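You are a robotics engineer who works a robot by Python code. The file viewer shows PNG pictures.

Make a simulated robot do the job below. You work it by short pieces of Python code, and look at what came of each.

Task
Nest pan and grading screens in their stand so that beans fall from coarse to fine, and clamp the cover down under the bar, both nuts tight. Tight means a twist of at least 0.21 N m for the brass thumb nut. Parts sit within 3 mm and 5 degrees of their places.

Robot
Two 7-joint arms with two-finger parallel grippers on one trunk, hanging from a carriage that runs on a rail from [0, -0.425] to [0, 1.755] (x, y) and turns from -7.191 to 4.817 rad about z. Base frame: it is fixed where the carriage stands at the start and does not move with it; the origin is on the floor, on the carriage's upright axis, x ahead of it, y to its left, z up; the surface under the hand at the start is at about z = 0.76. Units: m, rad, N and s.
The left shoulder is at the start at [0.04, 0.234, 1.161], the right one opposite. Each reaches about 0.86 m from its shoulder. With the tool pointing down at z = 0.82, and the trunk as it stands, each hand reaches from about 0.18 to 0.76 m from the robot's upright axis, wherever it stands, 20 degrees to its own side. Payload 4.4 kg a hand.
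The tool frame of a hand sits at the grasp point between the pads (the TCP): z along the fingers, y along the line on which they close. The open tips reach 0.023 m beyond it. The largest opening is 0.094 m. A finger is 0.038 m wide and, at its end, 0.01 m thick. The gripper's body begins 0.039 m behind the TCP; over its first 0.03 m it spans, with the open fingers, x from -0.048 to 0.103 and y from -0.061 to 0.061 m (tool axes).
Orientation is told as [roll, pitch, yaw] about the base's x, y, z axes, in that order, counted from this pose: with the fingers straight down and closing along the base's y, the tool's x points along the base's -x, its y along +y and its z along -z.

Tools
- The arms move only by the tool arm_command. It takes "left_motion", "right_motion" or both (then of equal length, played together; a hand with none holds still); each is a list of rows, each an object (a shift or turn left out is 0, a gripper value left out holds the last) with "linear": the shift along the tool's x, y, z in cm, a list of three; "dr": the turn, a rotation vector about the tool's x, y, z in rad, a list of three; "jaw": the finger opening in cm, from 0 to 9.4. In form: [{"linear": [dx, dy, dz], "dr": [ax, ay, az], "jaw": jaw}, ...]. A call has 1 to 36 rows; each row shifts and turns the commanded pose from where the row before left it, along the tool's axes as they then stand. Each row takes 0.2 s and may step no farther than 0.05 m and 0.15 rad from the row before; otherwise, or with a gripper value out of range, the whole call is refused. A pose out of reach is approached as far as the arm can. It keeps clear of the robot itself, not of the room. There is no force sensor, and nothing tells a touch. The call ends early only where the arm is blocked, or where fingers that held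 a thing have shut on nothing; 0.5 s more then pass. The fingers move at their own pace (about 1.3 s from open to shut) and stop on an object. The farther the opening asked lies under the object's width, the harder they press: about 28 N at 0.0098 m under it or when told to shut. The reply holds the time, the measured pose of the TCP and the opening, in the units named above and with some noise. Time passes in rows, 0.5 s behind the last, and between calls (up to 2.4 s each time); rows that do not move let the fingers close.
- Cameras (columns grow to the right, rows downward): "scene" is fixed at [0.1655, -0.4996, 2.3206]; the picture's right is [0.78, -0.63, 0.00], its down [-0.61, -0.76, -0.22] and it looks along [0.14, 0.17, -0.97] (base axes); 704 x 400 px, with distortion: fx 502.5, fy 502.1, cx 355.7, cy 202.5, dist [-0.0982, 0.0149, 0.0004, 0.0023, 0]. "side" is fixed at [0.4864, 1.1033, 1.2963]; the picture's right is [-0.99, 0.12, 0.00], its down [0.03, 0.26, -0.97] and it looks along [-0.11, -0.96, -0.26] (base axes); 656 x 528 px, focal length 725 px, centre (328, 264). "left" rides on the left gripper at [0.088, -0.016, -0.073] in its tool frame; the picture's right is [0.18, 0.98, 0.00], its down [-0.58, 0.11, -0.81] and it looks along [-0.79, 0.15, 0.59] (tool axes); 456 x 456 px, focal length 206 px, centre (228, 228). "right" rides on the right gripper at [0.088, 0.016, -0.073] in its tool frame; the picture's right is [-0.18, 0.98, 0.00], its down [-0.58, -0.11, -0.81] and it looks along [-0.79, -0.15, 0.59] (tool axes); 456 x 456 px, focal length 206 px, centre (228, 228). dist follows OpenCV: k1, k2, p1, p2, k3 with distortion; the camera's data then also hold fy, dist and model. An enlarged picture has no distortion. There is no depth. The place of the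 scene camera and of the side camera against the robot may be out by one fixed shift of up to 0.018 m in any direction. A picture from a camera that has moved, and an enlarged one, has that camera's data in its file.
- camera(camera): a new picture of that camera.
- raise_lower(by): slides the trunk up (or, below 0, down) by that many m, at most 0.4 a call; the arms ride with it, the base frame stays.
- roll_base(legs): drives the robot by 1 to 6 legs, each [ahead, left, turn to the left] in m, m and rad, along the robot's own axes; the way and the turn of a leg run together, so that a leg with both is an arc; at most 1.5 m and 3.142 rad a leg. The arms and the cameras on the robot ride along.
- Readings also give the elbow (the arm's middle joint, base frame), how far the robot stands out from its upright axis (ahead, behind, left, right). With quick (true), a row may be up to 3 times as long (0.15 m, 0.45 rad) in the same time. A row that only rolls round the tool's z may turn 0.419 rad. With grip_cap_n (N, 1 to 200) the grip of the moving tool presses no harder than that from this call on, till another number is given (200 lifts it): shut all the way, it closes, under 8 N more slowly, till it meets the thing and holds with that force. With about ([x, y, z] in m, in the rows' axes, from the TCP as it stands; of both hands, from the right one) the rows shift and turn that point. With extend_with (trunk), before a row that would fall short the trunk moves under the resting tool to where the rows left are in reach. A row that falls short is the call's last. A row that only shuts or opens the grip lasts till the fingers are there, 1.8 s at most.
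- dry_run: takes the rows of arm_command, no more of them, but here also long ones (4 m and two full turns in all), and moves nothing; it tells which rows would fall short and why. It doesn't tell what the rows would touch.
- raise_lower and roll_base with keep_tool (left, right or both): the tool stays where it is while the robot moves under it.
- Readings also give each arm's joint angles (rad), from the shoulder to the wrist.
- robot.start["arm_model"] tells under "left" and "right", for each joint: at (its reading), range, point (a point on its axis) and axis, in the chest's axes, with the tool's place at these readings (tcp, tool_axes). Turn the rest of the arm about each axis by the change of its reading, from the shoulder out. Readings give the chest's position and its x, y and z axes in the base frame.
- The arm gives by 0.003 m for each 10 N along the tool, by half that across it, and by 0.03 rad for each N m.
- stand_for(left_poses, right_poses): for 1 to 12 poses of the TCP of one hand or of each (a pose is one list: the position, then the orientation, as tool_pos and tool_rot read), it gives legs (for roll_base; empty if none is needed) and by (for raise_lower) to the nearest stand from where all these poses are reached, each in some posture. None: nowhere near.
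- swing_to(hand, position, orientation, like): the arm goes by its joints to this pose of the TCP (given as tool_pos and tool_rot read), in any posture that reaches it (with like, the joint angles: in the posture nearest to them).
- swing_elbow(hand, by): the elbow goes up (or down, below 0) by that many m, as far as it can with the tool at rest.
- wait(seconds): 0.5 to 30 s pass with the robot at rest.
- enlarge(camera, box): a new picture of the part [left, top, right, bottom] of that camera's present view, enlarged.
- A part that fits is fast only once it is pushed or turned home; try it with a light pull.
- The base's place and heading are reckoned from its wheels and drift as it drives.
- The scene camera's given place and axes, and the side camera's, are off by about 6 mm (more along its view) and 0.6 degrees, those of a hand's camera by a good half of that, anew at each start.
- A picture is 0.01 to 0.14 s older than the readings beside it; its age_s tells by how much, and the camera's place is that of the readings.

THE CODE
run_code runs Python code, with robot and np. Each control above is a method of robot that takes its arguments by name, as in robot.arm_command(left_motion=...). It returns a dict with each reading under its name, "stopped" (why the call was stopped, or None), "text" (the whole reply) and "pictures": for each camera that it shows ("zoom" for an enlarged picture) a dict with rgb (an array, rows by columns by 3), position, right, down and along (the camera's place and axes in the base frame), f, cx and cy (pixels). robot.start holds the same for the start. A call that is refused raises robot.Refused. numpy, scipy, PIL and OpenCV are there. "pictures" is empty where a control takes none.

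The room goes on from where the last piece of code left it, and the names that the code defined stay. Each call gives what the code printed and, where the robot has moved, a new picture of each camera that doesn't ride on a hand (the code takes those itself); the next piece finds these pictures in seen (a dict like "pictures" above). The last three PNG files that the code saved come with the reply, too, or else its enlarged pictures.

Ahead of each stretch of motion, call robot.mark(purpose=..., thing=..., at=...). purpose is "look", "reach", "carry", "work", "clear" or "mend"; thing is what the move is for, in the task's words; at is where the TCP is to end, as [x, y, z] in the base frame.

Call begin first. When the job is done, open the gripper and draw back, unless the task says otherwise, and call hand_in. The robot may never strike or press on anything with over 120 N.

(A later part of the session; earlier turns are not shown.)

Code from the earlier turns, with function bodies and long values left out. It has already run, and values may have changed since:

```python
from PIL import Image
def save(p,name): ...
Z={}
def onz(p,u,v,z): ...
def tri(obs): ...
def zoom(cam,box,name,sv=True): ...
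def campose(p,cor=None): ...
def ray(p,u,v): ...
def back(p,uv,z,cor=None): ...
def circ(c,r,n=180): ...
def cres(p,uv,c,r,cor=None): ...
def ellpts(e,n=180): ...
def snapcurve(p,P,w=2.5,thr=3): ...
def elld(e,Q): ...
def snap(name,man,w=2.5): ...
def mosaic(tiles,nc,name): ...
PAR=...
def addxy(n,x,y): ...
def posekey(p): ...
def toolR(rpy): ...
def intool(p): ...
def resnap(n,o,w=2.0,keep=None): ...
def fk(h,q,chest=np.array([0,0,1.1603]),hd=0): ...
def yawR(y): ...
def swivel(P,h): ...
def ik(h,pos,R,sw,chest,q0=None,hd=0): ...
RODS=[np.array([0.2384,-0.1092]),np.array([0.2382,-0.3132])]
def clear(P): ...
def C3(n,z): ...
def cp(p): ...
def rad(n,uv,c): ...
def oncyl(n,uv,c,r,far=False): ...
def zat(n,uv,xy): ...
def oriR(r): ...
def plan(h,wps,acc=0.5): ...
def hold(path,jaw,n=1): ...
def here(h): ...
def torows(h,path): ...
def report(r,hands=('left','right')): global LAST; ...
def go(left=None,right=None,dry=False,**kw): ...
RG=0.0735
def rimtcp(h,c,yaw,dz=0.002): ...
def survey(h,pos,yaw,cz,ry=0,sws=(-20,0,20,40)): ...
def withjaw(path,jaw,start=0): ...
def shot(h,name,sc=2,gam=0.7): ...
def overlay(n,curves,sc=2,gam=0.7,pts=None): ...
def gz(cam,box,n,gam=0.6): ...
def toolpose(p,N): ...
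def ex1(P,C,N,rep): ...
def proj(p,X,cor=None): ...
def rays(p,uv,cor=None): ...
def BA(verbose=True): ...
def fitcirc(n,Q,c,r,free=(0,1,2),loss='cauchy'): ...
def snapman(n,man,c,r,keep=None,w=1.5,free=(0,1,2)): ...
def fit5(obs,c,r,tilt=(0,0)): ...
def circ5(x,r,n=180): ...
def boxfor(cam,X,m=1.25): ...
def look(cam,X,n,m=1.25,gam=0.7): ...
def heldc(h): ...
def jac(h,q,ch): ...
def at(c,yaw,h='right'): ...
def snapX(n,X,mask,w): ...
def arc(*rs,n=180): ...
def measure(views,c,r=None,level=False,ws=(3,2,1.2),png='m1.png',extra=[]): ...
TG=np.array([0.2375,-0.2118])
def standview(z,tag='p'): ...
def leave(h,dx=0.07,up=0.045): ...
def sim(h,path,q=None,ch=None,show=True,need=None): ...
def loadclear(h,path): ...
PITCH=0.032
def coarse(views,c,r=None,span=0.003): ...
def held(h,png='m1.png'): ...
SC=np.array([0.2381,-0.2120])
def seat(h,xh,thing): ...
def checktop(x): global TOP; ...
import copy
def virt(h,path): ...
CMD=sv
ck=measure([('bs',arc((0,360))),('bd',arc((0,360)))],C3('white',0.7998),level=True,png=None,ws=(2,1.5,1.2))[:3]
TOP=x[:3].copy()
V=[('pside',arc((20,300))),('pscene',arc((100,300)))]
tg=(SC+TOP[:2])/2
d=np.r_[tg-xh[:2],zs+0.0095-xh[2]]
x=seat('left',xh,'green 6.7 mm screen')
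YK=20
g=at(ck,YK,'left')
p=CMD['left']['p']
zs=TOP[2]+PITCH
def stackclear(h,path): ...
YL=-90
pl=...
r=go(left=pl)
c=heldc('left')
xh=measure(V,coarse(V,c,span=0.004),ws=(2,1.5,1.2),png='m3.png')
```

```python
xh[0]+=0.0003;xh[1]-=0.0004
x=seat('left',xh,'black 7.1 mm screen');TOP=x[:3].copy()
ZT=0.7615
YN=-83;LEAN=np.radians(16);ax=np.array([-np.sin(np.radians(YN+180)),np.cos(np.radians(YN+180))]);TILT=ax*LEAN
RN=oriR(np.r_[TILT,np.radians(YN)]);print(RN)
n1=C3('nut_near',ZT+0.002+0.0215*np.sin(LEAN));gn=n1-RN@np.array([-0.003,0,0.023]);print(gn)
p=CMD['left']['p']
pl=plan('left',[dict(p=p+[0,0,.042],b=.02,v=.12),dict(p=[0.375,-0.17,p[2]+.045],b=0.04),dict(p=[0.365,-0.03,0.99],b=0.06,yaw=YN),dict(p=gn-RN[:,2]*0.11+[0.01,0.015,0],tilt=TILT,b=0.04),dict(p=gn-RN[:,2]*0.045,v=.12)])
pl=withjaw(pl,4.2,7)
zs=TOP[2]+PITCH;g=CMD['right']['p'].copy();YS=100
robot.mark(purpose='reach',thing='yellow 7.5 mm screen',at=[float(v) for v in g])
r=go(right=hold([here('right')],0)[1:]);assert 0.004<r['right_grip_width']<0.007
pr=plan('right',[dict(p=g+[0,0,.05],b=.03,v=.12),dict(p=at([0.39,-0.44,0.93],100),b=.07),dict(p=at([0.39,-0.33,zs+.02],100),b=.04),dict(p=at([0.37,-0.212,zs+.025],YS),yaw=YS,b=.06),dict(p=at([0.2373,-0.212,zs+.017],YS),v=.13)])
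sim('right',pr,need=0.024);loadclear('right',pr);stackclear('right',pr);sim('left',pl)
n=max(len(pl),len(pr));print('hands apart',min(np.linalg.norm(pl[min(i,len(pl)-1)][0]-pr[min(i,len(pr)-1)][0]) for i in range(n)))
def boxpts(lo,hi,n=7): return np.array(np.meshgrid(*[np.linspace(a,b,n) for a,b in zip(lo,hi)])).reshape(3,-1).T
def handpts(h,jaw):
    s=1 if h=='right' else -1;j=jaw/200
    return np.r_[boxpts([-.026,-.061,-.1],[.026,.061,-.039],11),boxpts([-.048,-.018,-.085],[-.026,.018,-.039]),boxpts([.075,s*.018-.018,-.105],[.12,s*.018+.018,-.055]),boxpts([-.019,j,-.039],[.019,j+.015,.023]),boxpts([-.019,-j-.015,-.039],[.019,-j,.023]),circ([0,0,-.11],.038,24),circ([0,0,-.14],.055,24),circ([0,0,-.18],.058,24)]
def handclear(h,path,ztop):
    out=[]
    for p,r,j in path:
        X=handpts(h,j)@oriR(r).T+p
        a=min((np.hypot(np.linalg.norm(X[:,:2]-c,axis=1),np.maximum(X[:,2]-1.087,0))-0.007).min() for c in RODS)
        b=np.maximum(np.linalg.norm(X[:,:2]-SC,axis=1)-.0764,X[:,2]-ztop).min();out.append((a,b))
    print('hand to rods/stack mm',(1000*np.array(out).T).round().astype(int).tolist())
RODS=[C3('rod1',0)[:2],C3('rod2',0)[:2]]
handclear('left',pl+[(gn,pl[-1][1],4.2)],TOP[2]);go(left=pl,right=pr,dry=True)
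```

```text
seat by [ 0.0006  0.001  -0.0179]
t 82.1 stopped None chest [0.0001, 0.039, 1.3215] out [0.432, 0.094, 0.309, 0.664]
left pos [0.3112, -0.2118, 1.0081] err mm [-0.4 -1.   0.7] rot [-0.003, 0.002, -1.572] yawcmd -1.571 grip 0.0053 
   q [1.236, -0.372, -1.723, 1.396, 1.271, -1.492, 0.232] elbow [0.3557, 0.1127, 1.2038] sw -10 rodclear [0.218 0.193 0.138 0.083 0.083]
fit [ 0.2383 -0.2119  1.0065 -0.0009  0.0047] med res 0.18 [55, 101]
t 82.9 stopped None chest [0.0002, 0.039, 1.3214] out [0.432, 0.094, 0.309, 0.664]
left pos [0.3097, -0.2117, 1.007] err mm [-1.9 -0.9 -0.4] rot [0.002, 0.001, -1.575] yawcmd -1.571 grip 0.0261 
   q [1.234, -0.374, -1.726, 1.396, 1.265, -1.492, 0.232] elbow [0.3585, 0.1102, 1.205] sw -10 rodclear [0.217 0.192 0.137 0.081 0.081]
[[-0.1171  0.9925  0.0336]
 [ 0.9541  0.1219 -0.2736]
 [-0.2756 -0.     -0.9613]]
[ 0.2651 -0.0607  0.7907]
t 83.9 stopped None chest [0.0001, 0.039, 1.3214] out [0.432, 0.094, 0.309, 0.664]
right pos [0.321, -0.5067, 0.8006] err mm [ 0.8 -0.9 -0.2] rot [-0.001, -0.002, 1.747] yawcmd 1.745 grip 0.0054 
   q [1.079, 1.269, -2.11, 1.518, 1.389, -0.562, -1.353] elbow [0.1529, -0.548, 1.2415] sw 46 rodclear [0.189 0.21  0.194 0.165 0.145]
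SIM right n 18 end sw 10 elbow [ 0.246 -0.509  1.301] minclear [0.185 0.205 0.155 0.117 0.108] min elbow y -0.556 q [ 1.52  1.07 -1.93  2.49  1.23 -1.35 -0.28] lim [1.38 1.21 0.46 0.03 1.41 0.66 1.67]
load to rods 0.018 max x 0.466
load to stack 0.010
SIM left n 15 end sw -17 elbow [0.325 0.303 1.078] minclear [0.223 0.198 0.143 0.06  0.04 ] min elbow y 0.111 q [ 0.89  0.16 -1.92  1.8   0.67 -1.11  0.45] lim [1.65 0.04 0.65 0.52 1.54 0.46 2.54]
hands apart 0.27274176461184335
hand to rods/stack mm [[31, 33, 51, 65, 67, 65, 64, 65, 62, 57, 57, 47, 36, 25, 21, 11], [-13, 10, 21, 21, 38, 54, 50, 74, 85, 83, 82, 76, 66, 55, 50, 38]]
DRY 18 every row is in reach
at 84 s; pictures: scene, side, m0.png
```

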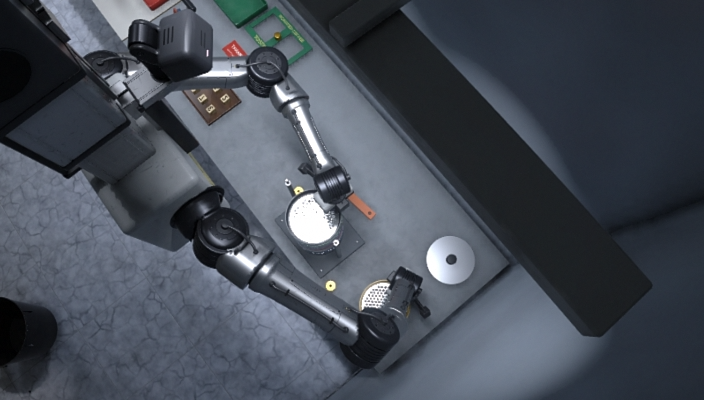

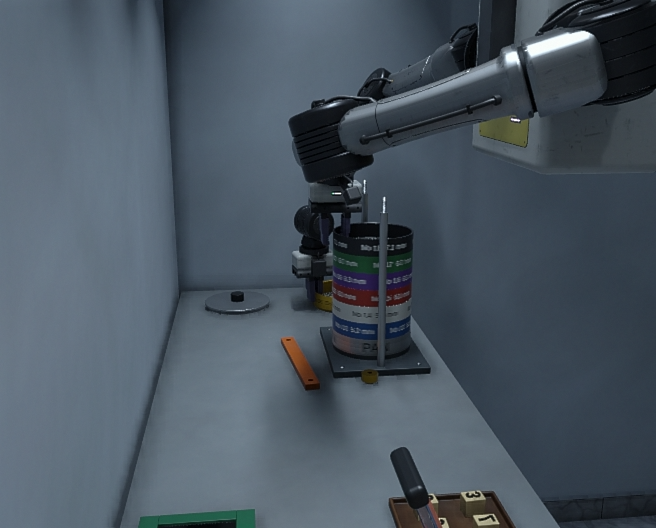

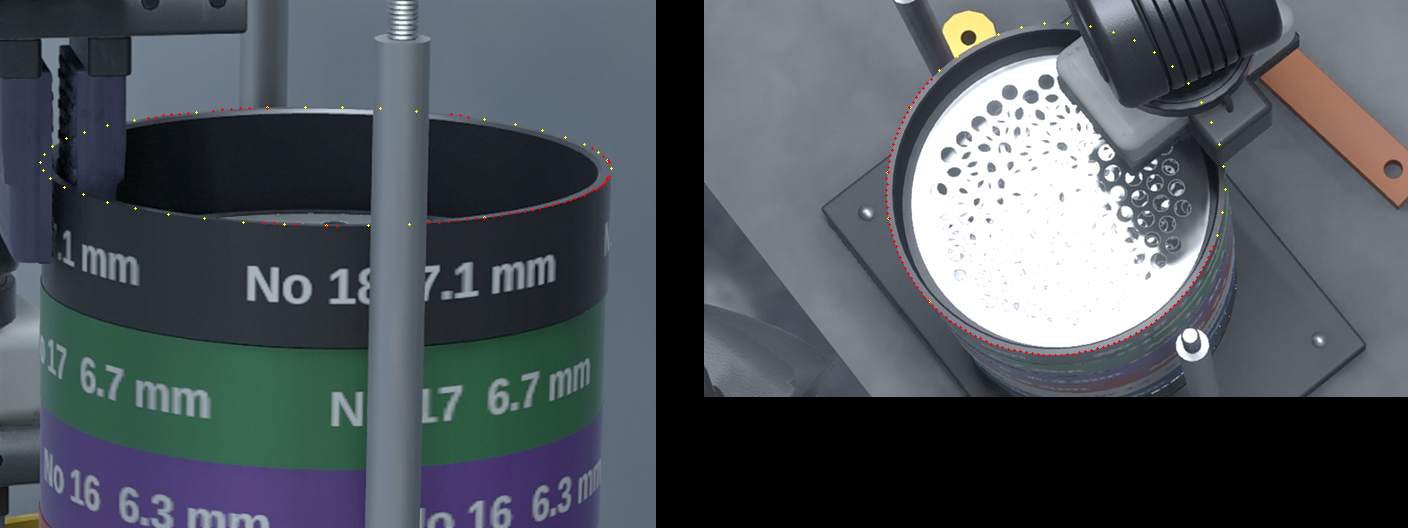

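```python
robot.mark(purpose='carry',thing='yellow 7.5 mm screen (right hand); the left hand reaches for a thumb nut',at=[float(x) for x in at([*TG,zs],YS)])
r=go(left=pl,right=pr)
c=heldc('right');standview(c[2]);xh=measure([('pscene',arc((60,230),(290,320)))],c,level=True,ws=(3,2,1.2),png=None);print(c)
N1=C3('nut_near','znut');NC=[circ(N1,.015,24),circ(N1,.004,12)]
shot('left','l5');look('left',circ(N1,.03),'l5z')
mosaic([overlay('l5',NC),overlay('l5z',NC)],2,'m1.png')
t,R=toolpose(Z['l5'],{});print(t-CMD['left']['p'])
```

```text
t 87.9 stopped None chest [-0.0002, 0.0397, 1.3179] out [0.406, 0.094, 0.329, 0.622]
left pos [0.2639, -0.0495, 0.8347] err mm [ 0.3 -1.1  0.7] rot [0.003, -0.281, -1.453] yawcmd -1.449 grip 0.0423 
   q [0.897, 0.154, -1.92, 1.808, 0.674, -1.112, 0.45] elbow [0.3274, 0.3044, 1.0817] sw -17 rodclear [0.352 0.34  0.267 0.06  0.04 ]
right pos [0.3099, -0.1993, 1.0572] err mm [ 0.2 -0.1  0.7] rot [-0.004, 0.0, 1.748] yawcmd 1.745 grip 0.0054 
   q [1.524, 1.079, -1.923, 2.489, 1.236, -1.351, -0.297] elbow [0.2444, -0.5098, 1.3014] sw 10 rodclear [0.185 0.206 0.153 0.115 0.107]
fit [ 0.2373 -0.2117  1.0555  0.      0.    ] med res 0.28 [21]
[ 0.2373 -0.212   1.0555]
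[ 0.001  -0.0021  0.0009]
at 88 s; pictures: scene, side, m1.png
```

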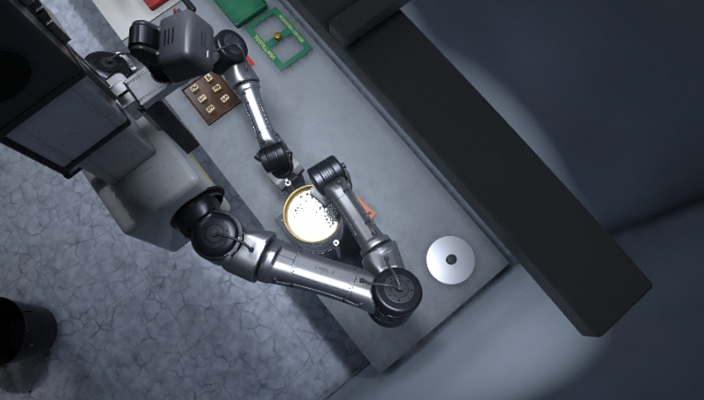

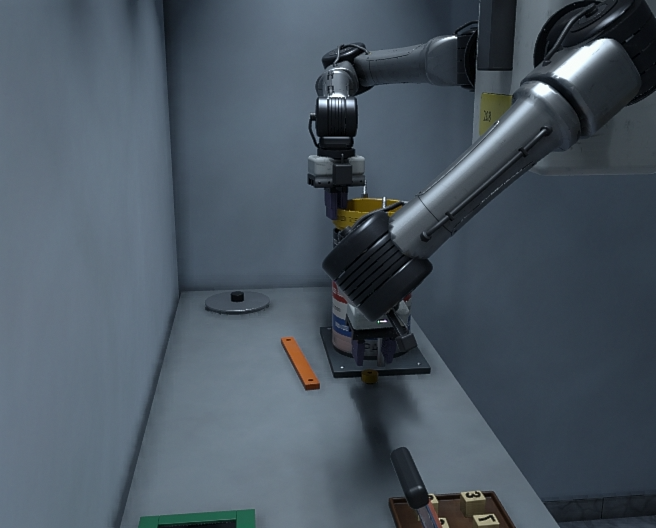

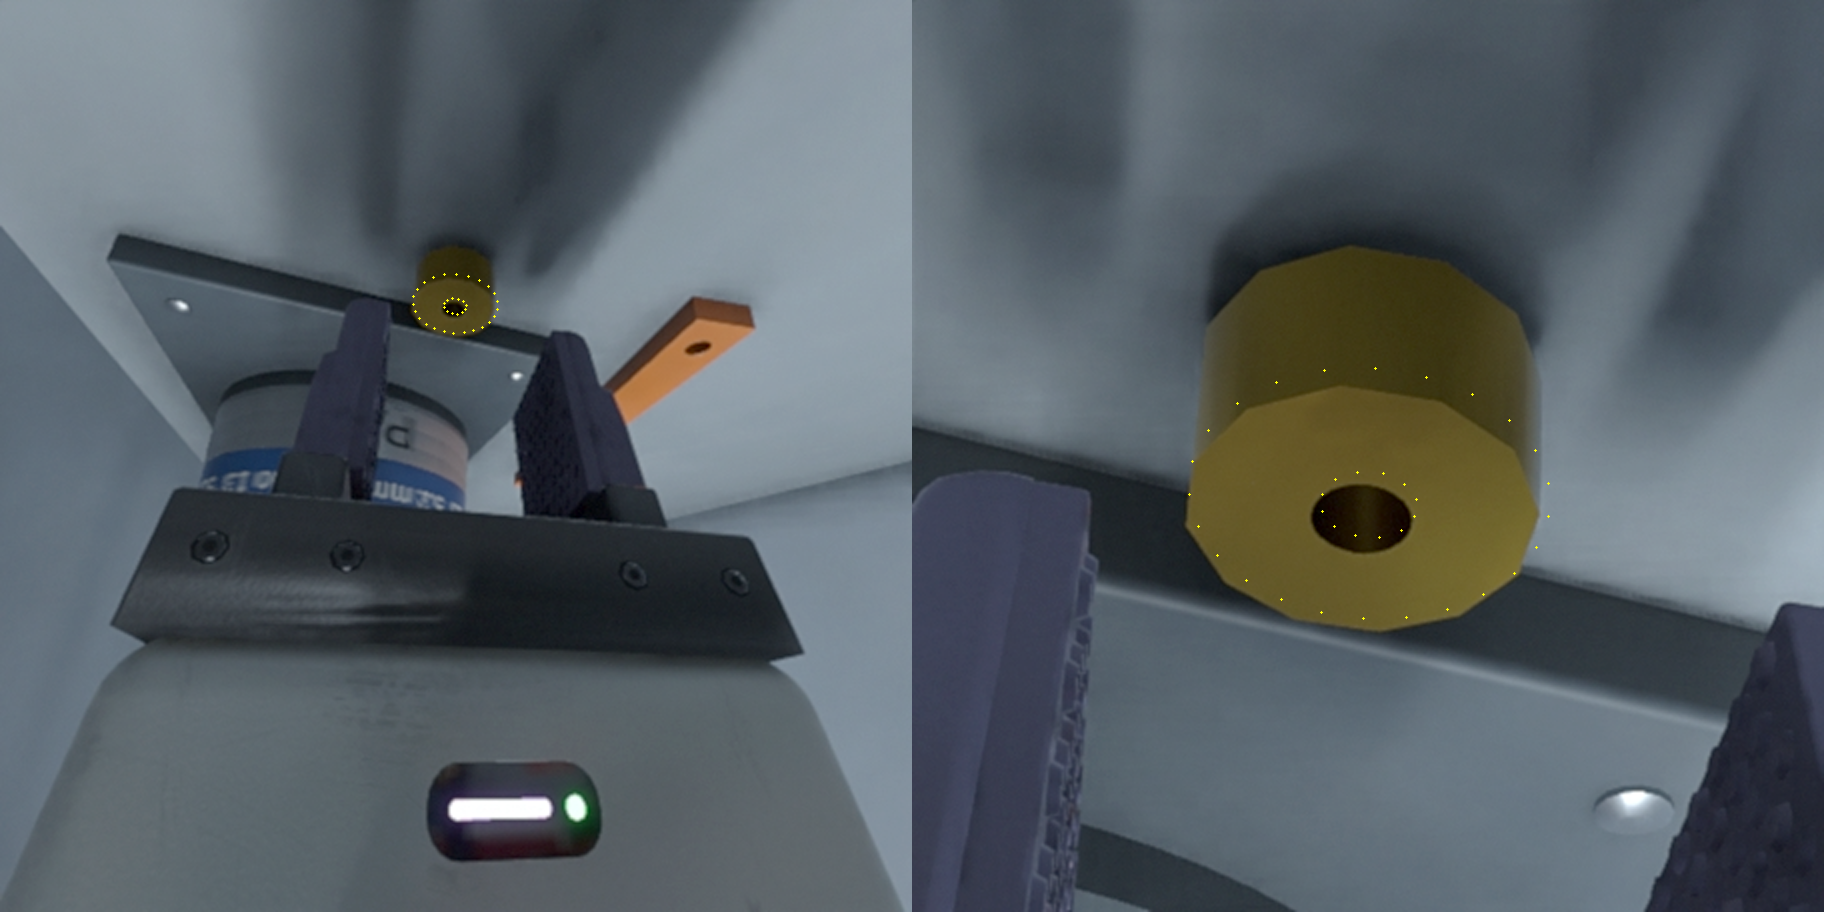

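```python
vs=(np.array([(1186,523),(1198,465),(1250,409),(1341,385),(1442,400),(1516,451),(1539,514),(1519,571),(1461,615),(1381,631),(1294,620),(1223,581)])-[912,0])/2
W=back(Z['l5z'],vs,PAR['znut']);c=W.mean(0);print(c,np.linalg.norm(W-c,axis=1).mean(),np.degrees(np.arctan2(*(W-c)[:,1::-1].T))%30)
p,R=CMD['left']['p'],oriR(CMD['left']['r'])
F=np.array([[sx*.0185,sy*(.0215+k),.0228] for sx in(-1,1) for sy in(-1,1) for k in(0,.004)])@R.T+p
look('side',np.r_[F,NC[0]],'t1',1.6);look('scene',circ(np.r_[RODS[0],0.95],.08),'t2')
mosaic([overlay('t1',[F]+NC,1,.5),overlay('t2',[],1)],2,'m1.png')
```

```text
[ 0.2662 -0.0717  0.7792] 0.01502204308450871 [21.73   23.5538 22.5593 22.9274 22.8513 22.2211 22.7188 23.8048 23.0427
 23.2705 22.4165 21.933 ]
at 88 s; pictures: m1.png
```

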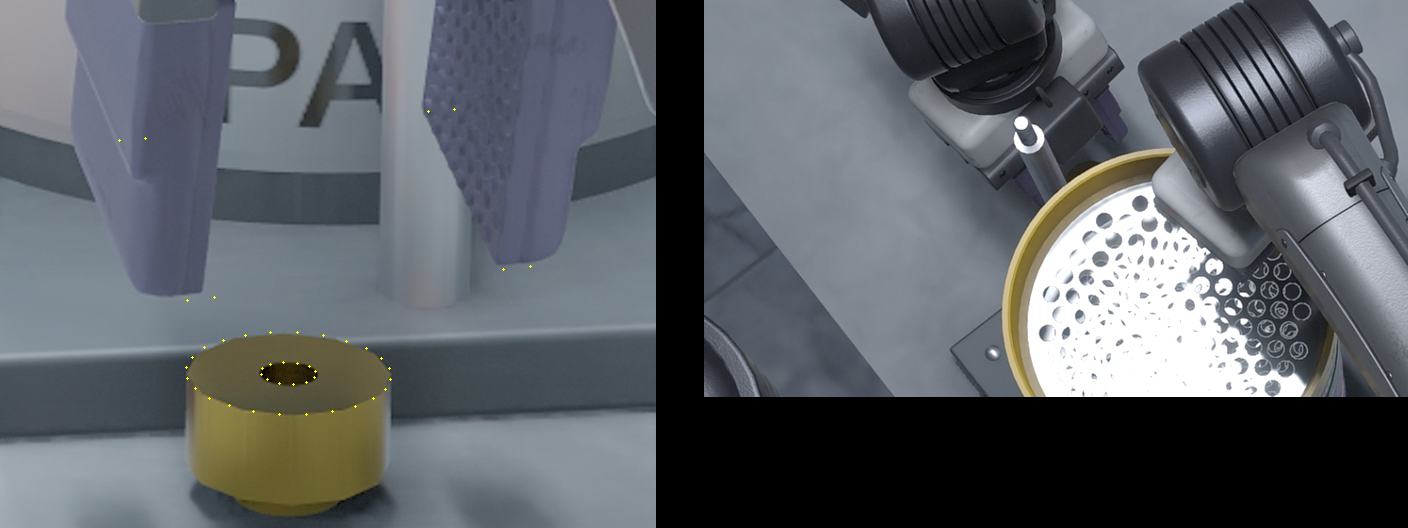

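```python
CMD['left']['p']+=np.array([0.001,-0.0003,0.0006])
robot.mark(purpose='reach',thing='thumb nut',at=[float(v) for v in gn])
r=go(left=hold(plan('left',[dict(p=gn,v=.06)]),0))
shot('left','l6');look('left',circ(N1,.03),'l6z');look('side',np.r_[NC[0],NC[0]-[0,0,.018]],'t1',2.2)
mosaic([overlay('l6z',NC,1,.5),overlay('t1',NC,1,.5)],2,'m0.png')
assert 0.025<r['left_grip_width']<0.031
def leanr(yaw,lean): a=np.radians(yaw+180);return np.array([-np.sin(a)*lean,np.cos(a)*lean,np.radians(yaw)])
PK=np.array([0.46,0.07,1.10])
robot.mark(purpose='carry',thing='thumb nut',at=[float(v) for v in PK])
pl=plan('left',[dict(p=gn-RN[:,2]*0.08,b=.04,v=.12),dict(p=PK,yaw=-30,tilt=leanr(-30,LEAN)[:2],v=.2)])
sim('left',pl);handclear('left',pl,TOP[2]);r=go(left=pl)
xh=held('right')
```

```text
t 90.4 stopped None chest [-0.0003, 0.0397, 1.3178] out [0.388, 0.094, 0.311, 0.622]
left pos [0.265, -0.0611, 0.7903] err mm [-0.1 -0.4 -0.4] rot [0.001, -0.281, -1.453] yawcmd -1.449 grip 0.0284 
   q [0.833, 0.108, -1.939, 1.655, 0.648, -1.03, 0.405] elbow [0.3116, 0.287, 1.0584] sw -18 rodclear [0.338 0.321 0.251 0.048 0.028]
SIM left n 16 end sw -13 elbow [0.374 0.414 1.219] minclear [0.342 0.327 0.256 0.052 0.032] min elbow y 0.291 q [ 1.27  0.46 -1.41  2.02  1.1  -1.55  0.98] lim [1.7  0.52 0.63 0.44 1.76 0.46 2.02]
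hand to rods/stack mm [[13, 18, 25, 36, 50, 56, 67, 83, 100, 120, 140, 159, 176, 194, 209, 214], [41, 47, 54, 64, 76, 87, 95, 105, 117, 132, 148, 166, 185, 203, 214, 218]]
t 94.1 stopped None chest [0.0001, 0.041, 1.3208] out [0.497, 0.094, 0.439, 0.622]
left pos [0.4597, 0.0691, 1.0992] err mm [-0.3 -0.9 -0.8] rot [0.0, -0.281, -0.526] yawcmd -0.524 grip 0.0284 
   q [1.262, 0.461, -1.414, 2.019, 1.094, -1.546, 0.979] elbow [0.3735, 0.4147, 1.2188] sw -13 rodclear [0.426 0.476 0.42  0.274 0.254]
fit [ 0.2383 -0.2132  1.0536  0.0074  0.0025] med res 0.20 [69, 84]
expected [ 0.2373 -0.212   1.0555] coarse [ 0.2383 -0.2125  1.0535] top [ 0.2383 -0.2119  1.0065]
at 94 s; pictures: scene, side, m0.png, m1.png
```

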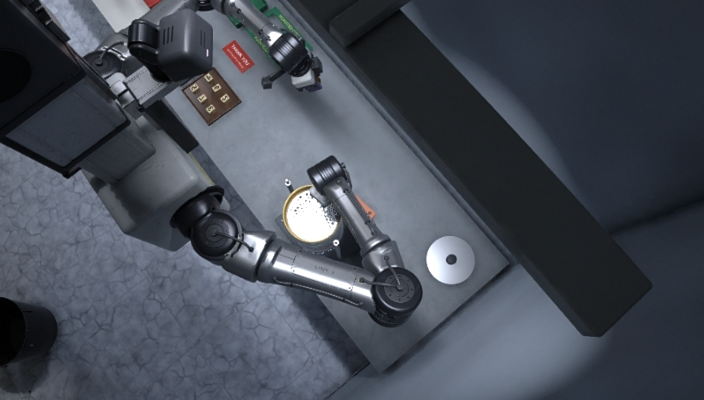

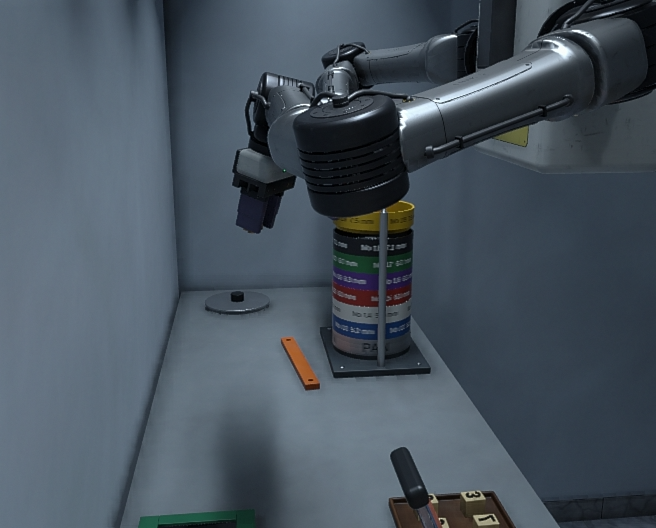

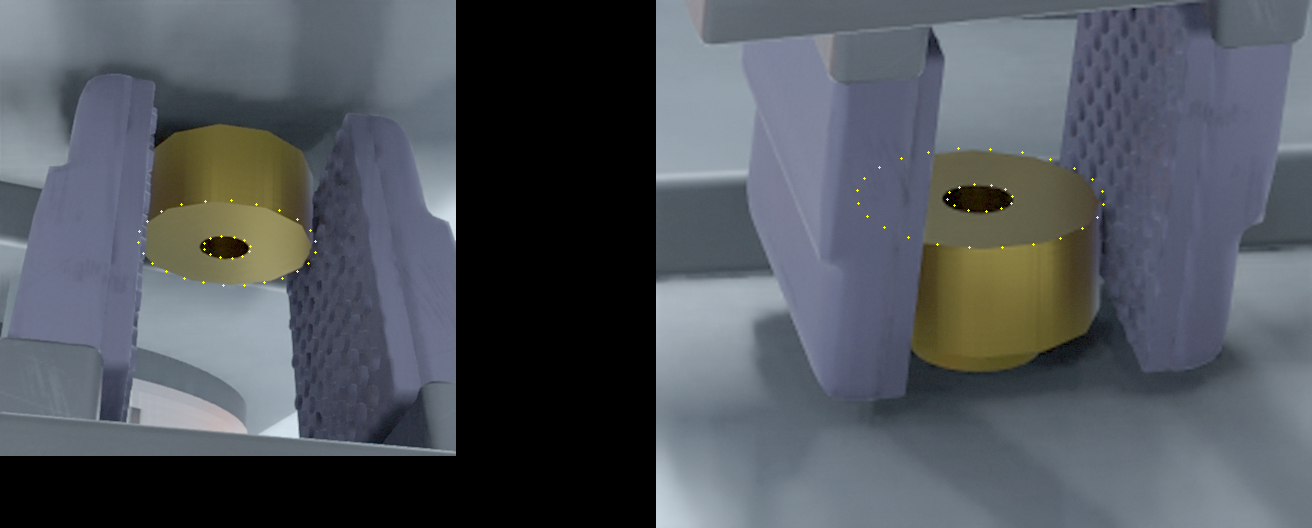

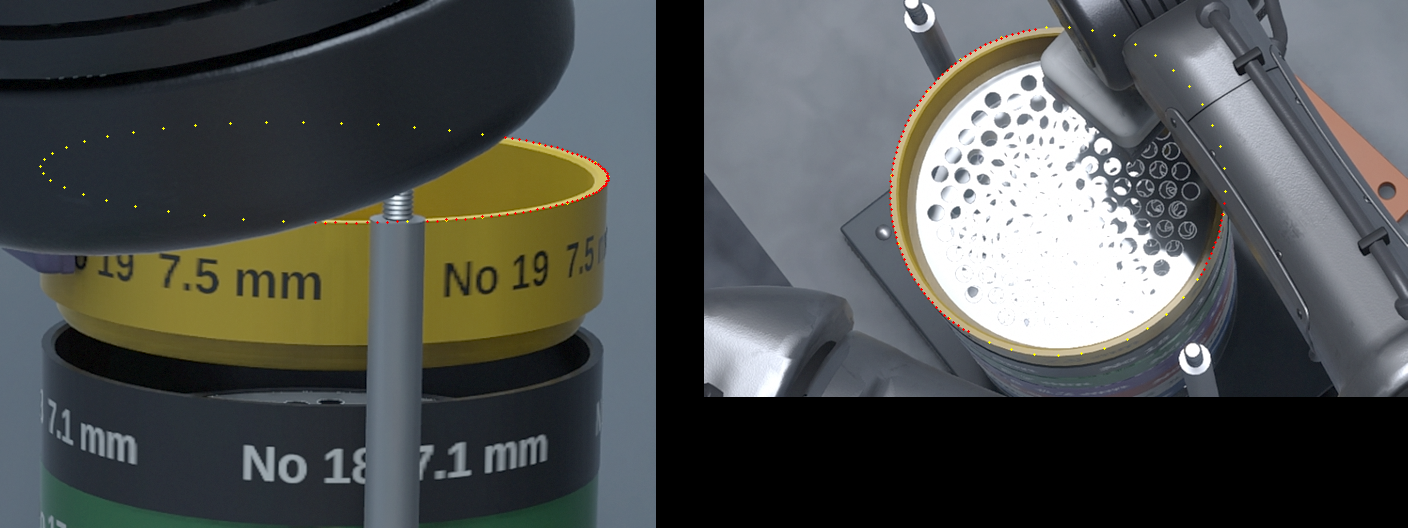

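```python
SC=np.array([0.2380,-0.2126]);TOP[1]=-0.2123
look('scene',circ(C3('cover','zcov'),PAR['Rcov']),'bs');cc=measure([('bs',arc((0,360)))],C3('cover','zcov'),r=PAR['Rcov'],level=True,png=None,ws=(2,1.5,1.2))[:3]
xh[0]+=0.0003
x=seat('right',xh,'yellow 7.5 mm screen');TOP=x[:3].copy()
g=C3('cover',0.7972);p=CMD['right']['p']
pr=plan('right',[dict(p=p+[0.002,0,.04],b=.014,v=.12),dict(p=[0.385,-0.24,p[2]+.042],b=0.045),dict(p=g+[0,0,.085],yaw=55,b=0.045),dict(p=g,v=.08)])
pr=withjaw(pr,5.0,6)
sim('right',pr,need=0.024);handclear('right',pr[:8],TOP[2])
robot.mark(purpose='reach',thing='cover',at=[float(v) for v in g])
r=go(right=hold(pr,0));Image.fromarray(shot('right','t',gam=.5)).save('m2.png')
checktop(x)
```

```text
fit [ 0.5003 -0.542   0.7716  0.      0.    ] med res 0.22 [180]
seat by [-0.0004  0.0008 -0.0159]
t 94.9 stopped None chest [0.0002, 0.041, 1.3208] out [0.497, 0.094, 0.439, 0.62]
right pos [0.3102, -0.1993, 1.0408] err mm [ 0.9 -0.9  0.2] rot [0.002, 0.004, 1.75] yawcmd 1.745 grip 0.0054 
   q [1.482, 1.063, -1.943, 2.466, 1.185, -1.333, -0.291] elbow [0.2447, -0.5067, 1.2941] sw 11 rodclear [0.181 0.198 0.143 0.104 0.095]
fit [ 0.2381 -0.2131  1.0384  0.0016 -0.0036] med res 0.20 [83, 85]
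t 95.9 stopped None chest [0.0001, 0.0409, 1.3208] out [0.497, 0.094, 0.439, 0.62]
right pos [0.3101, -0.1994, 1.0408] err mm [ 0.8 -1.   0.2] rot [0.002, 0.002, 1.75] yawcmd 1.745 grip 0.0262 
   q [1.48, 1.065, -1.943, 2.466, 1.185, -1.333, -0.29] elbow [0.2447, -0.5067, 1.2941] sw 11 rodclear [0.181 0.198 0.143 0.103 0.094]
SIM right n 20 end sw 33 elbow [ 0.264 -0.453  1.167] minclear [0.085 0.08  0.105 0.112 0.102] min elbow y -0.537 q [ 1.    0.84 -1.83  0.68  1.9  -0.85 -1.2 ] lim [1.37 1.25 0.62 0.02 0.96 0.63 1.8 ]
hand to rods/stack mm [[51, 62, 78, 83, 92, 96, 105, 117], [-11, 11, 20, 20, 43, 58, 54, 79]]
t 101.7 stopped None chest [0.0004, 0.0408, 1.3197] out [0.556, 0.094, 0.439, 0.671]
right pos [0.5011, -0.5427, 0.7973] err mm [ 1.  -0.8  0.1] rot [0.0, 0.001, 0.962] yawcmd 0.960 grip 0.0309 
   q [0.983, 0.845, -1.784, 0.674, 1.871, -0.862, -1.201] elbow [0.2623, -0.4529, 1.1642] sw 31 rodclear [0.083 0.079 0.104 0.162 0.281]
fit [ 0.238  -0.2133  1.0384  0.0064 -0.0012] med res 0.21 [88, 180]
at 102 s; pictures: scene, side, m0.png, m2.png, m1.png
```

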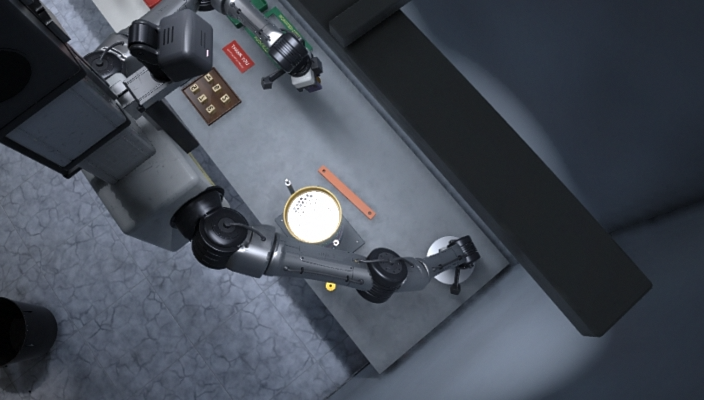

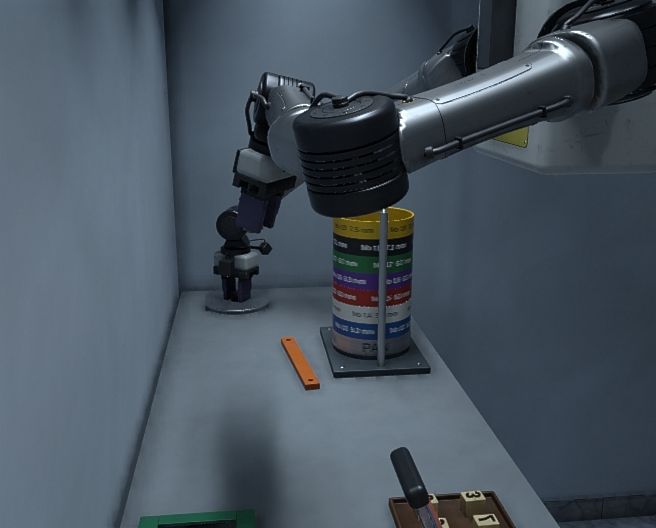

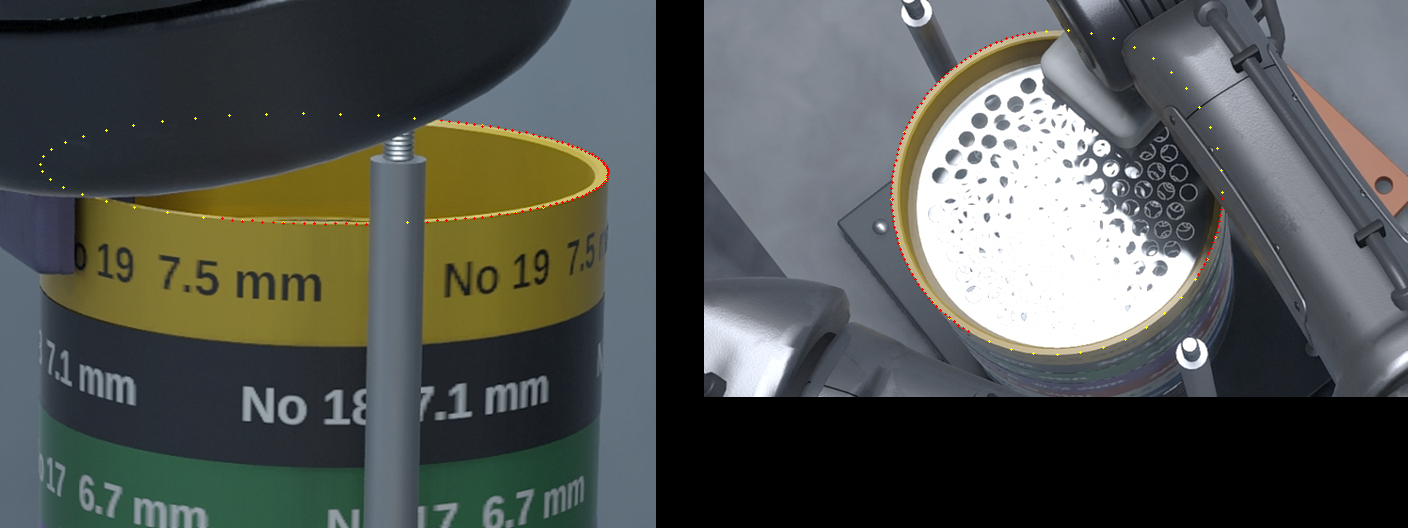

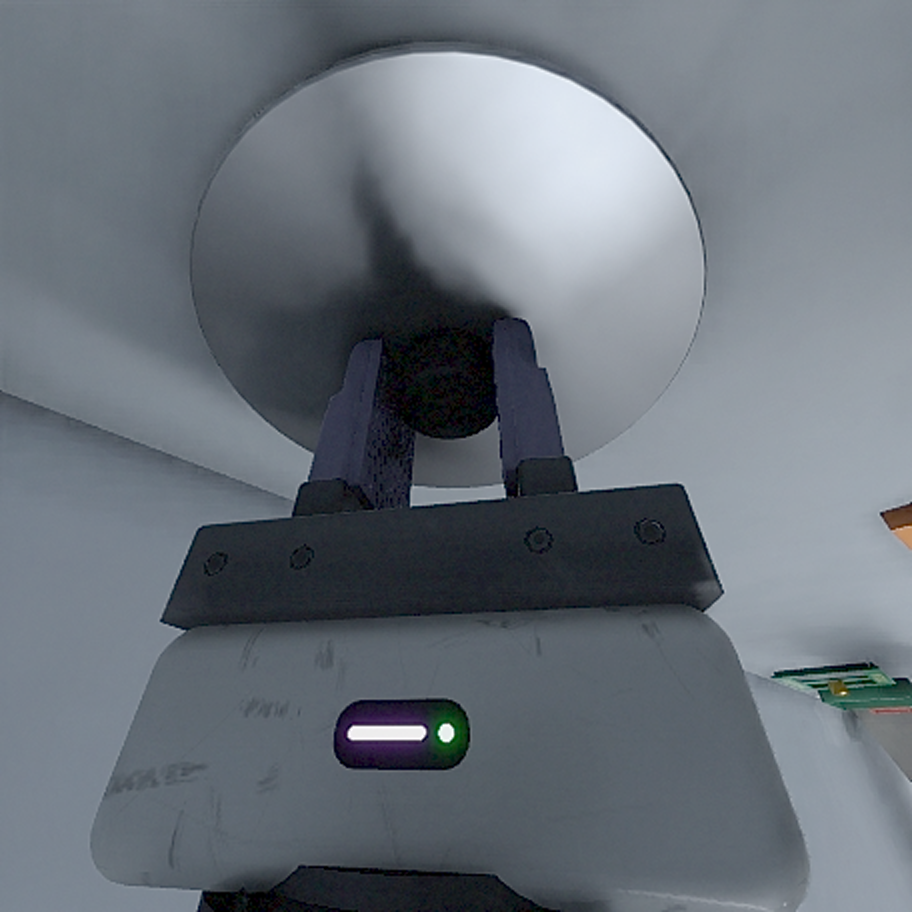

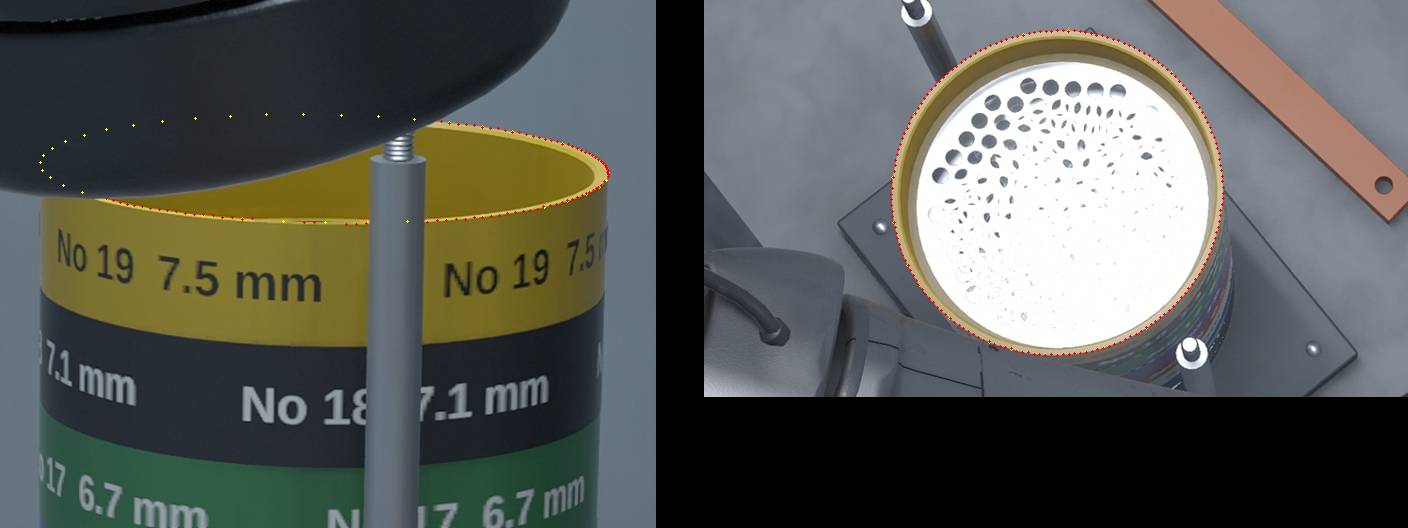

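```python
BC=(C3('bar_hole_near','zbar')+C3('bar_hole_far','zbar'))/2
for cz in(1.47,1.52):
    for pos,yaw in(([.238,-.213,1.09],70),([.238,-.213,1.125],90),([.238,-.315,1.125],90),(np.r_[BC[:2],0.786],97),([.159,-.3685,.787],90)):
        survey('right',pos,yaw,cz,0.04,(0,25))
    survey('left',[.238,-.111,1.11],0,cz,0.04,(-20,0))
    for yaw in(45,-45,-135,-225):
        ch=np.array([0,.04,cz]);q,e=ik('left',np.array([.238,-.111,1.11]),oriR(leanr(yaw,LEAN)),np.radians(-10),ch,[1.2,-.3,-1.7,1.5,1.2,-1.4,np.radians(yaw+110)]);print(yaw,q.round(2),round(e,4),np.degrees(swivel(fk('left',q,ch)[2],'left')).round())
shot('right','r7');xx=measure([('r7',arc((150,330)))],cc,r=PAR['Rcov'],level=True,png='m1.png',ws=(3,2,1.2));t,R=toolpose(Z['r7'],{});print('cover in tool',R.T@(xx[:3]-t))
```

```text
right [ 0.238 -0.213  1.09 ] 70 1.47
   sw0 [0.26  0.24  0.173 0.129 0.127] e0.000 [ 0.15 -0.52  1.32] [ 0.59  1.13 -1.41  2.46  0.75 -1.44  0.13]
   sw25 [0.299 0.289 0.219 0.145 0.127] e0.000 [ 0.25 -0.5   1.41] [ 1.38  1.02 -2.32  2.46  0.74 -1.14  0.46]
right [ 0.238 -0.213  1.125] 90 1.47
   sw0 [0.27  0.252 0.191 0.155 0.152] e0.009 [ 0.16 -0.52  1.33] [ 0.69  1.15 -1.42  2.51  0.85 -1.47 -0.2 ]
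   sw25 [0.316 0.313 0.246 0.172 0.152] e0.009 [ 0.25 -0.5   1.43] [ 1.5   1.03 -2.35  2.51  0.83 -1.15  0.09]
right [ 0.238 -0.315  1.125] 90 1.47
   sw0 [0.327 0.329 0.258 0.153 0.133] e0.000 [ 0.01 -0.55  1.34] [-0.44  1.24 -0.15  2.46  0.91 -1.46 -0.69]
   sw25 [0.355 0.377 0.301 0.153 0.133] e0.000 [ 0.1  -0.56  1.45] [ 1.54  1.47 -2.32  2.46  0.91 -1.12 -0.42]
right [ 0.385 -0.166  0.786] 97 1.47
   sw0 [ 0.045  0.02  -0.001  0.008  0.09 ] e0.000 [ 0.24 -0.34  1.19] [ 0.62  0.47 -1.65  1.12  0.86 -0.81 -0.72]
   sw25 [0.091 0.066 0.055 0.061 0.09 ] e0.000 [ 0.3  -0.32  1.22] [ 0.85  0.41 -2.12  1.12  1.06 -0.61 -0.5 ]
right [ 0.159 -0.368  0.787] 90 1.47
   sw0 [0.269 0.251 0.203 0.048 0.028] e0.000 [-0.07 -0.41  1.18] [-0.45  0.64 -0.31  1.47  0.52 -0.86 -1.32]
   sw25 [0.252 0.231 0.183 0.048 0.028] e0.000 [-0.   -0.47  1.21] [-0.26  0.87 -0.79  1.47  0.55 -0.7  -0.95]
left [ 0.238 -0.111  1.11 ] 0 1.47
   sw-20 [0.32  0.295 0.226 0.138 0.118] e0.000 [0.35 0.2  1.28] [ 1.03 -0.13 -1.76  1.84  1.03 -1.61  2.01]
   sw0 [0.358 0.333 0.262 0.138 0.118] e0.000 [0.38 0.17 1.36] [ 1.28 -0.2  -1.96  1.84  1.2  -1.34  2.14]
45 [ 1.14 -0.28 -1.9   1.77  1.06 -1.74  2.92] 0.0 -10.0
-45 [ 1.14 -0.12 -1.92  1.97  0.79 -1.44  1.43] 0.0 -10.0
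-135 [ 1.15 -0.05 -1.84  1.87  1.2  -1.21 -0.38] 0.0 -10.0
-225 [ 1.15 -0.21 -1.84  1.67  1.4  -1.56 -1.98] 0.0 -10.0
right [ 0.238 -0.213  1.09 ] 70 1.52
   sw0 [0.281 0.256 0.187 0.135 0.127] e0.000 [ 0.14 -0.51  1.34] [ 0.5   1.09 -1.41  2.34  0.66 -1.36  0.09]
   sw25 [0.318 0.297 0.226 0.146 0.127] e0.000 [ 0.25 -0.49  1.42] [ 1.21  0.98 -2.26  2.34  0.65 -1.1   0.45]
right [ 0.238 -0.213  1.125] 90 1.52
   sw0 [0.295 0.271 0.207 0.166 0.157] e0.000 [ 0.15 -0.52  1.36] [ 0.56  1.12 -1.41  2.43  0.72 -1.41 -0.23]
   sw25 [0.338 0.322 0.254 0.177 0.157] e0.000 [ 0.25 -0.5   1.45] [ 1.33  1.01 -2.3   2.43  0.71 -1.13  0.11]
right [ 0.238 -0.315  1.125] 90 1.52
   sw0 [0.353 0.341 0.267 0.153 0.133] e0.000 [ 0.01 -0.54  1.37] [-0.38  1.17 -0.3   2.36  0.8  -1.39 -0.73]
   sw25 [0.381 0.382 0.304 0.153 0.133] e0.000 [ 0.1  -0.56  1.46] [ 0.86  1.41 -1.74  2.36  0.81 -1.08 -0.42]
right [ 0.385 -0.166  0.786] 97 1.52
   sw0 [0.071 0.046 0.02  0.025 0.09 ] e0.000 [ 0.23 -0.29  1.21] [ 0.57  0.33 -1.64  0.81  0.97 -0.68 -0.89]
   sw25 [0.101 0.076 0.058 0.063 0.09 ] e0.000 [ 0.27 -0.27  1.24] [ 0.73  0.28 -2.1   0.81  1.24 -0.52 -0.74]
right [ 0.159 -0.368  0.787] 90 1.52
   sw0 [0.254 0.229 0.183 0.048 0.028] e0.000 [-0.04 -0.39  1.21] [-0.34  0.58 -0.39  1.23  0.54 -0.74 -1.39]
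   sw25 [0.237 0.212 0.166 0.048 0.028] e0.000 [ 0.01 -0.44  1.23] [-0.16  0.76 -0.87  1.23  0.6  -0.59 -1.03]
left [ 0.238 -0.111  1.11 ] 0 1.52
   sw-20 [0.335 0.31  0.238 0.138 0.118] e0.000 [0.34 0.2  1.31] [ 0.97 -0.12 -1.83  1.75  0.96 -1.52  1.97]
   sw0 [0.368 0.343 0.27  0.138 0.118] e0.000 [0.37 0.17 1.38] [ 1.21 -0.21 -2.04  1.75  1.14 -1.28  2.11]
45 [ 1.07 -0.28 -1.98  1.68  0.99 -1.66  2.89] 0.0 -10.0
-45 [ 1.08 -0.12 -2.    1.87  0.71 -1.36  1.42] 0.0 -10.0
-135 [ 1.09 -0.05 -1.91  1.77  1.15 -1.14 -0.43] 0.0 -10.0
-225 [ 1.09 -0.22 -1.91  1.57  1.34 -1.5  -2.04] 0.0 -10.0
fit [ 0.4992 -0.5427  0.7716  0.      0.    ] med res 0.28 [91]
cover in tool [ 0.0009 -0.0001  0.0254]
at 102 s; pictures: m1.png
```

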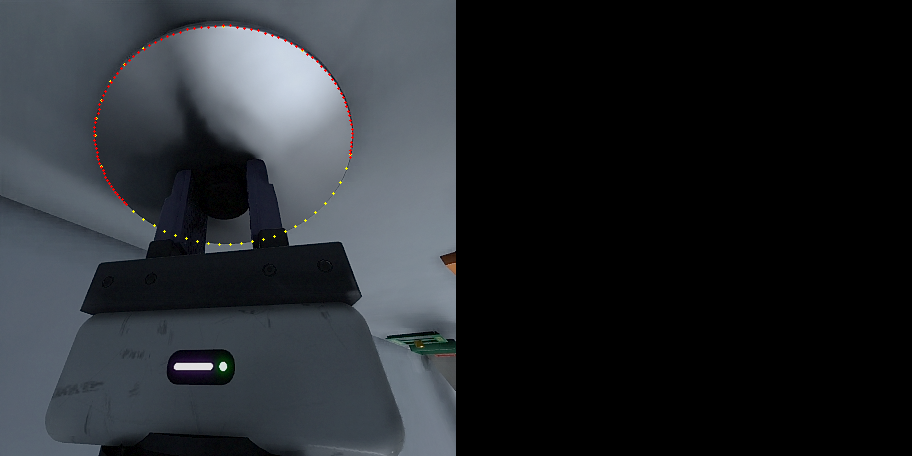

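```python
def clear(P):
    best=[]
    for a,b,ra,rb in((P[1],P[3],.05,.05),(P[3],P[3],.075,.075),(P[3],P[4],.05,.05),(P[4],P[5],.045,.04),(P[5],P[5],.06,.06)):
        s=np.linspace(0,1,30);L=a+s[:,None]*(b-a);r=ra+s*(rb-ra)
        best.append(min((np.hypot(np.maximum(np.linalg.norm(L[:,:2]-c,axis=1)-R_,0),np.maximum(L[:,2]-z_,0))-r).min() for c,R_,z_ in [(RODS[0],.007,1.087),(RODS[1],.007,1.087),(SC,.0764,1.045)]+MORE))
    return np.array(best)
MORE=[]
sv=copy.deepcopy(CMD)
for cz,cz2 in((1.49,1.49),(1.46,1.46),(1.46,1.40),(1.46,1.35)):
    CMD=copy.deepcopy(sv);ch=np.array([0,.04,cz]);print('=====',cz,cz2);CMD['right']['p'][2]+=cz-1.32
    pr=plan('right',[dict(p=[0.41,-0.29,1.095],b=.05),dict(p=[0.34,-0.213,1.095],b=.05,yaw=90),dict(p=[.238,-.213,1.085]),dict(p=[.238,-.213,1.069])]);q=sim('right',pr,ch=ch);virt('right',pr)
    for dy in(0,-0.03):
        pr=plan('right',[dict(p=[.238,-.213,1.1],b=.01),dict(p=[0.43,-0.18,1.1],b=.05),dict(p=[0.43,-.17+dy,.9]),dict(p=np.r_[BC[0],BC[1]+dy,0.786])]);sim('right',pr,q,ch=np.array([0,.04,cz2]))
CMD=sv
survey('right',np.r_[BC[:2],0.786],97,1.49,0.04,(25,40,55,70))
```

```text
===== 1.49 1.49
SIM right n 17 end sw 21 elbow [ 0.229 -0.501  1.385] minclear [0.244 0.219 0.202 0.129 0.112] min elbow y -0.513 q [ 1.14  1.03 -2.15  2.36  0.67 -1.16  0.04] lim [1.65 1.28 0.42 0.13 1.03 0.84 1.88]
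SIM right n 16 end sw 22 elbow [ 0.281 -0.306  1.225] minclear [ 0.092  0.067  0.042 -0.003  0.018] min elbow y -0.508 q [ 0.78  0.38 -2.05  1.01  1.08 -0.6  -0.48] lim [1.63 0.78 0.42 0.08 1.71 0.81 2.52]
SIM right n 16 end sw 25 elbow [ 0.278 -0.324  1.229] minclear [0.096 0.071 0.044 0.002 0.012] min elbow y -0.508 q [ 0.78  0.43 -2.06  1.01  1.11 -0.57 -0.53] lim [1.63 0.83 0.42 0.08 1.71 0.81 2.47]
===== 1.46 1.46
SIM right n 18 end sw 19 elbow [ 0.224 -0.509  1.369] minclear [0.217 0.193 0.194 0.127 0.112] min elbow y -0.519 q [ 1.19  1.06 -2.13  2.44  0.73 -1.2   0.02] lim [1.6  1.28 0.44 0.06 1.03 0.79 1.88]
SIM right n 16 end sw 21 elbow [ 0.289 -0.331  1.214] minclear [0.085 0.06  0.041 0.001 0.018] min elbow y -0.514 q [ 0.83  0.45 -2.05  1.17  1.01 -0.67 -0.39] lim [1.58 0.85 0.44 0.01 1.67 0.76 2.61]
SIM right n 16 end sw 24 elbow [ 0.284 -0.348  1.219] minclear [0.092 0.067 0.043 0.007 0.012] min elbow y -0.514 q [ 0.84  0.5  -2.05  1.18  1.03 -0.64 -0.44] lim [1.58 0.9  0.44 0.01 1.67 0.76 2.56]
===== 1.46 1.4
SIM right n 18 end sw 19 elbow [ 0.224 -0.509  1.369] minclear [0.217 0.193 0.194 0.127 0.112] min elbow y -0.519 q [ 1.19  1.06 -2.13  2.44  0.73 -1.2   0.02] lim [1.6  1.28 0.44 0.06 1.03 0.79 1.88]
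SIM right n 16 end sw 19 elbow [ 0.3   -0.368  1.191] minclear [0.078 0.053 0.042 0.009 0.018] min elbow y -0.525 q [ 0.94  0.55 -2.04  1.43  0.95 -0.79 -0.29] lim [ 1.48  0.96  0.49 -0.11  1.57  0.67  2.68]
SIM right n 16 end sw 22 elbow [ 0.292 -0.386  1.197] minclear [0.088 0.063 0.046 0.015 0.012] min elbow y -0.525 q [ 0.94  0.61 -2.05  1.44  0.96 -0.75 -0.34] lim [ 1.48  1.01  0.49 -0.11  1.57  0.67  2.62]
===== 1.46 1.35
SIM right n 18 end sw 19 elbow [ 0.224 -0.509  1.369] minclear [0.217 0.193 0.194 0.127 0.112] min elbow y -0.519 q [ 1.19  1.06 -2.13  2.44  0.73 -1.2   0.02] lim [1.6  1.28 0.44 0.06 1.03 0.79 1.88]
SIM right n 16 end sw 18 elbow [ 0.305 -0.392  1.171] minclear [0.07  0.052 0.045 0.013 0.018] min elbow y -0.531 q [ 1.02  0.63 -2.04  1.61  0.94 -0.88 -0.24] lim [ 1.39  1.03  0.53 -0.18  1.47  0.61  2.68]
SIM right n 16 end sw 21 elbow [ 0.294 -0.411  1.178] minclear [0.08  0.063 0.05  0.018 0.012] min elbow y -0.531 q [ 1.02  0.69 -2.04  1.62  0.95 -0.84 -0.29] lim [ 1.39  1.09  0.52 -0.18  1.47  0.61  2.64]
right [ 0.385 -0.166  0.786] 97 1.49
   sw25 [ 0.098  0.073  0.046 -0.     0.018] e0.000 [ 0.29 -0.3   1.23] [ 0.8   0.36 -2.11  1.01  1.11 -0.57 -0.58]
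   sw40 [0.125 0.1   0.062 0.011 0.018] e0.000 [ 0.31 -0.28  1.25] [ 0.9   0.29 -2.38  1.01  1.25 -0.45 -0.47]
   sw51 [0.144 0.119 0.072 0.018 0.018] e0.000 [ 0.33 -0.26  1.26] [ 0.96  0.22 -2.57  1.01  1.35 -0.35 -0.4 ]
   sw51 [0.144 0.119 0.072 0.018 0.018] e0.000 [ 0.33 -0.26  1.26] [ 0.96  0.22 -2.57  1.01  1.35 -0.35 -0.41]
at 102 s; pictures: none, as the robot has not moved
```

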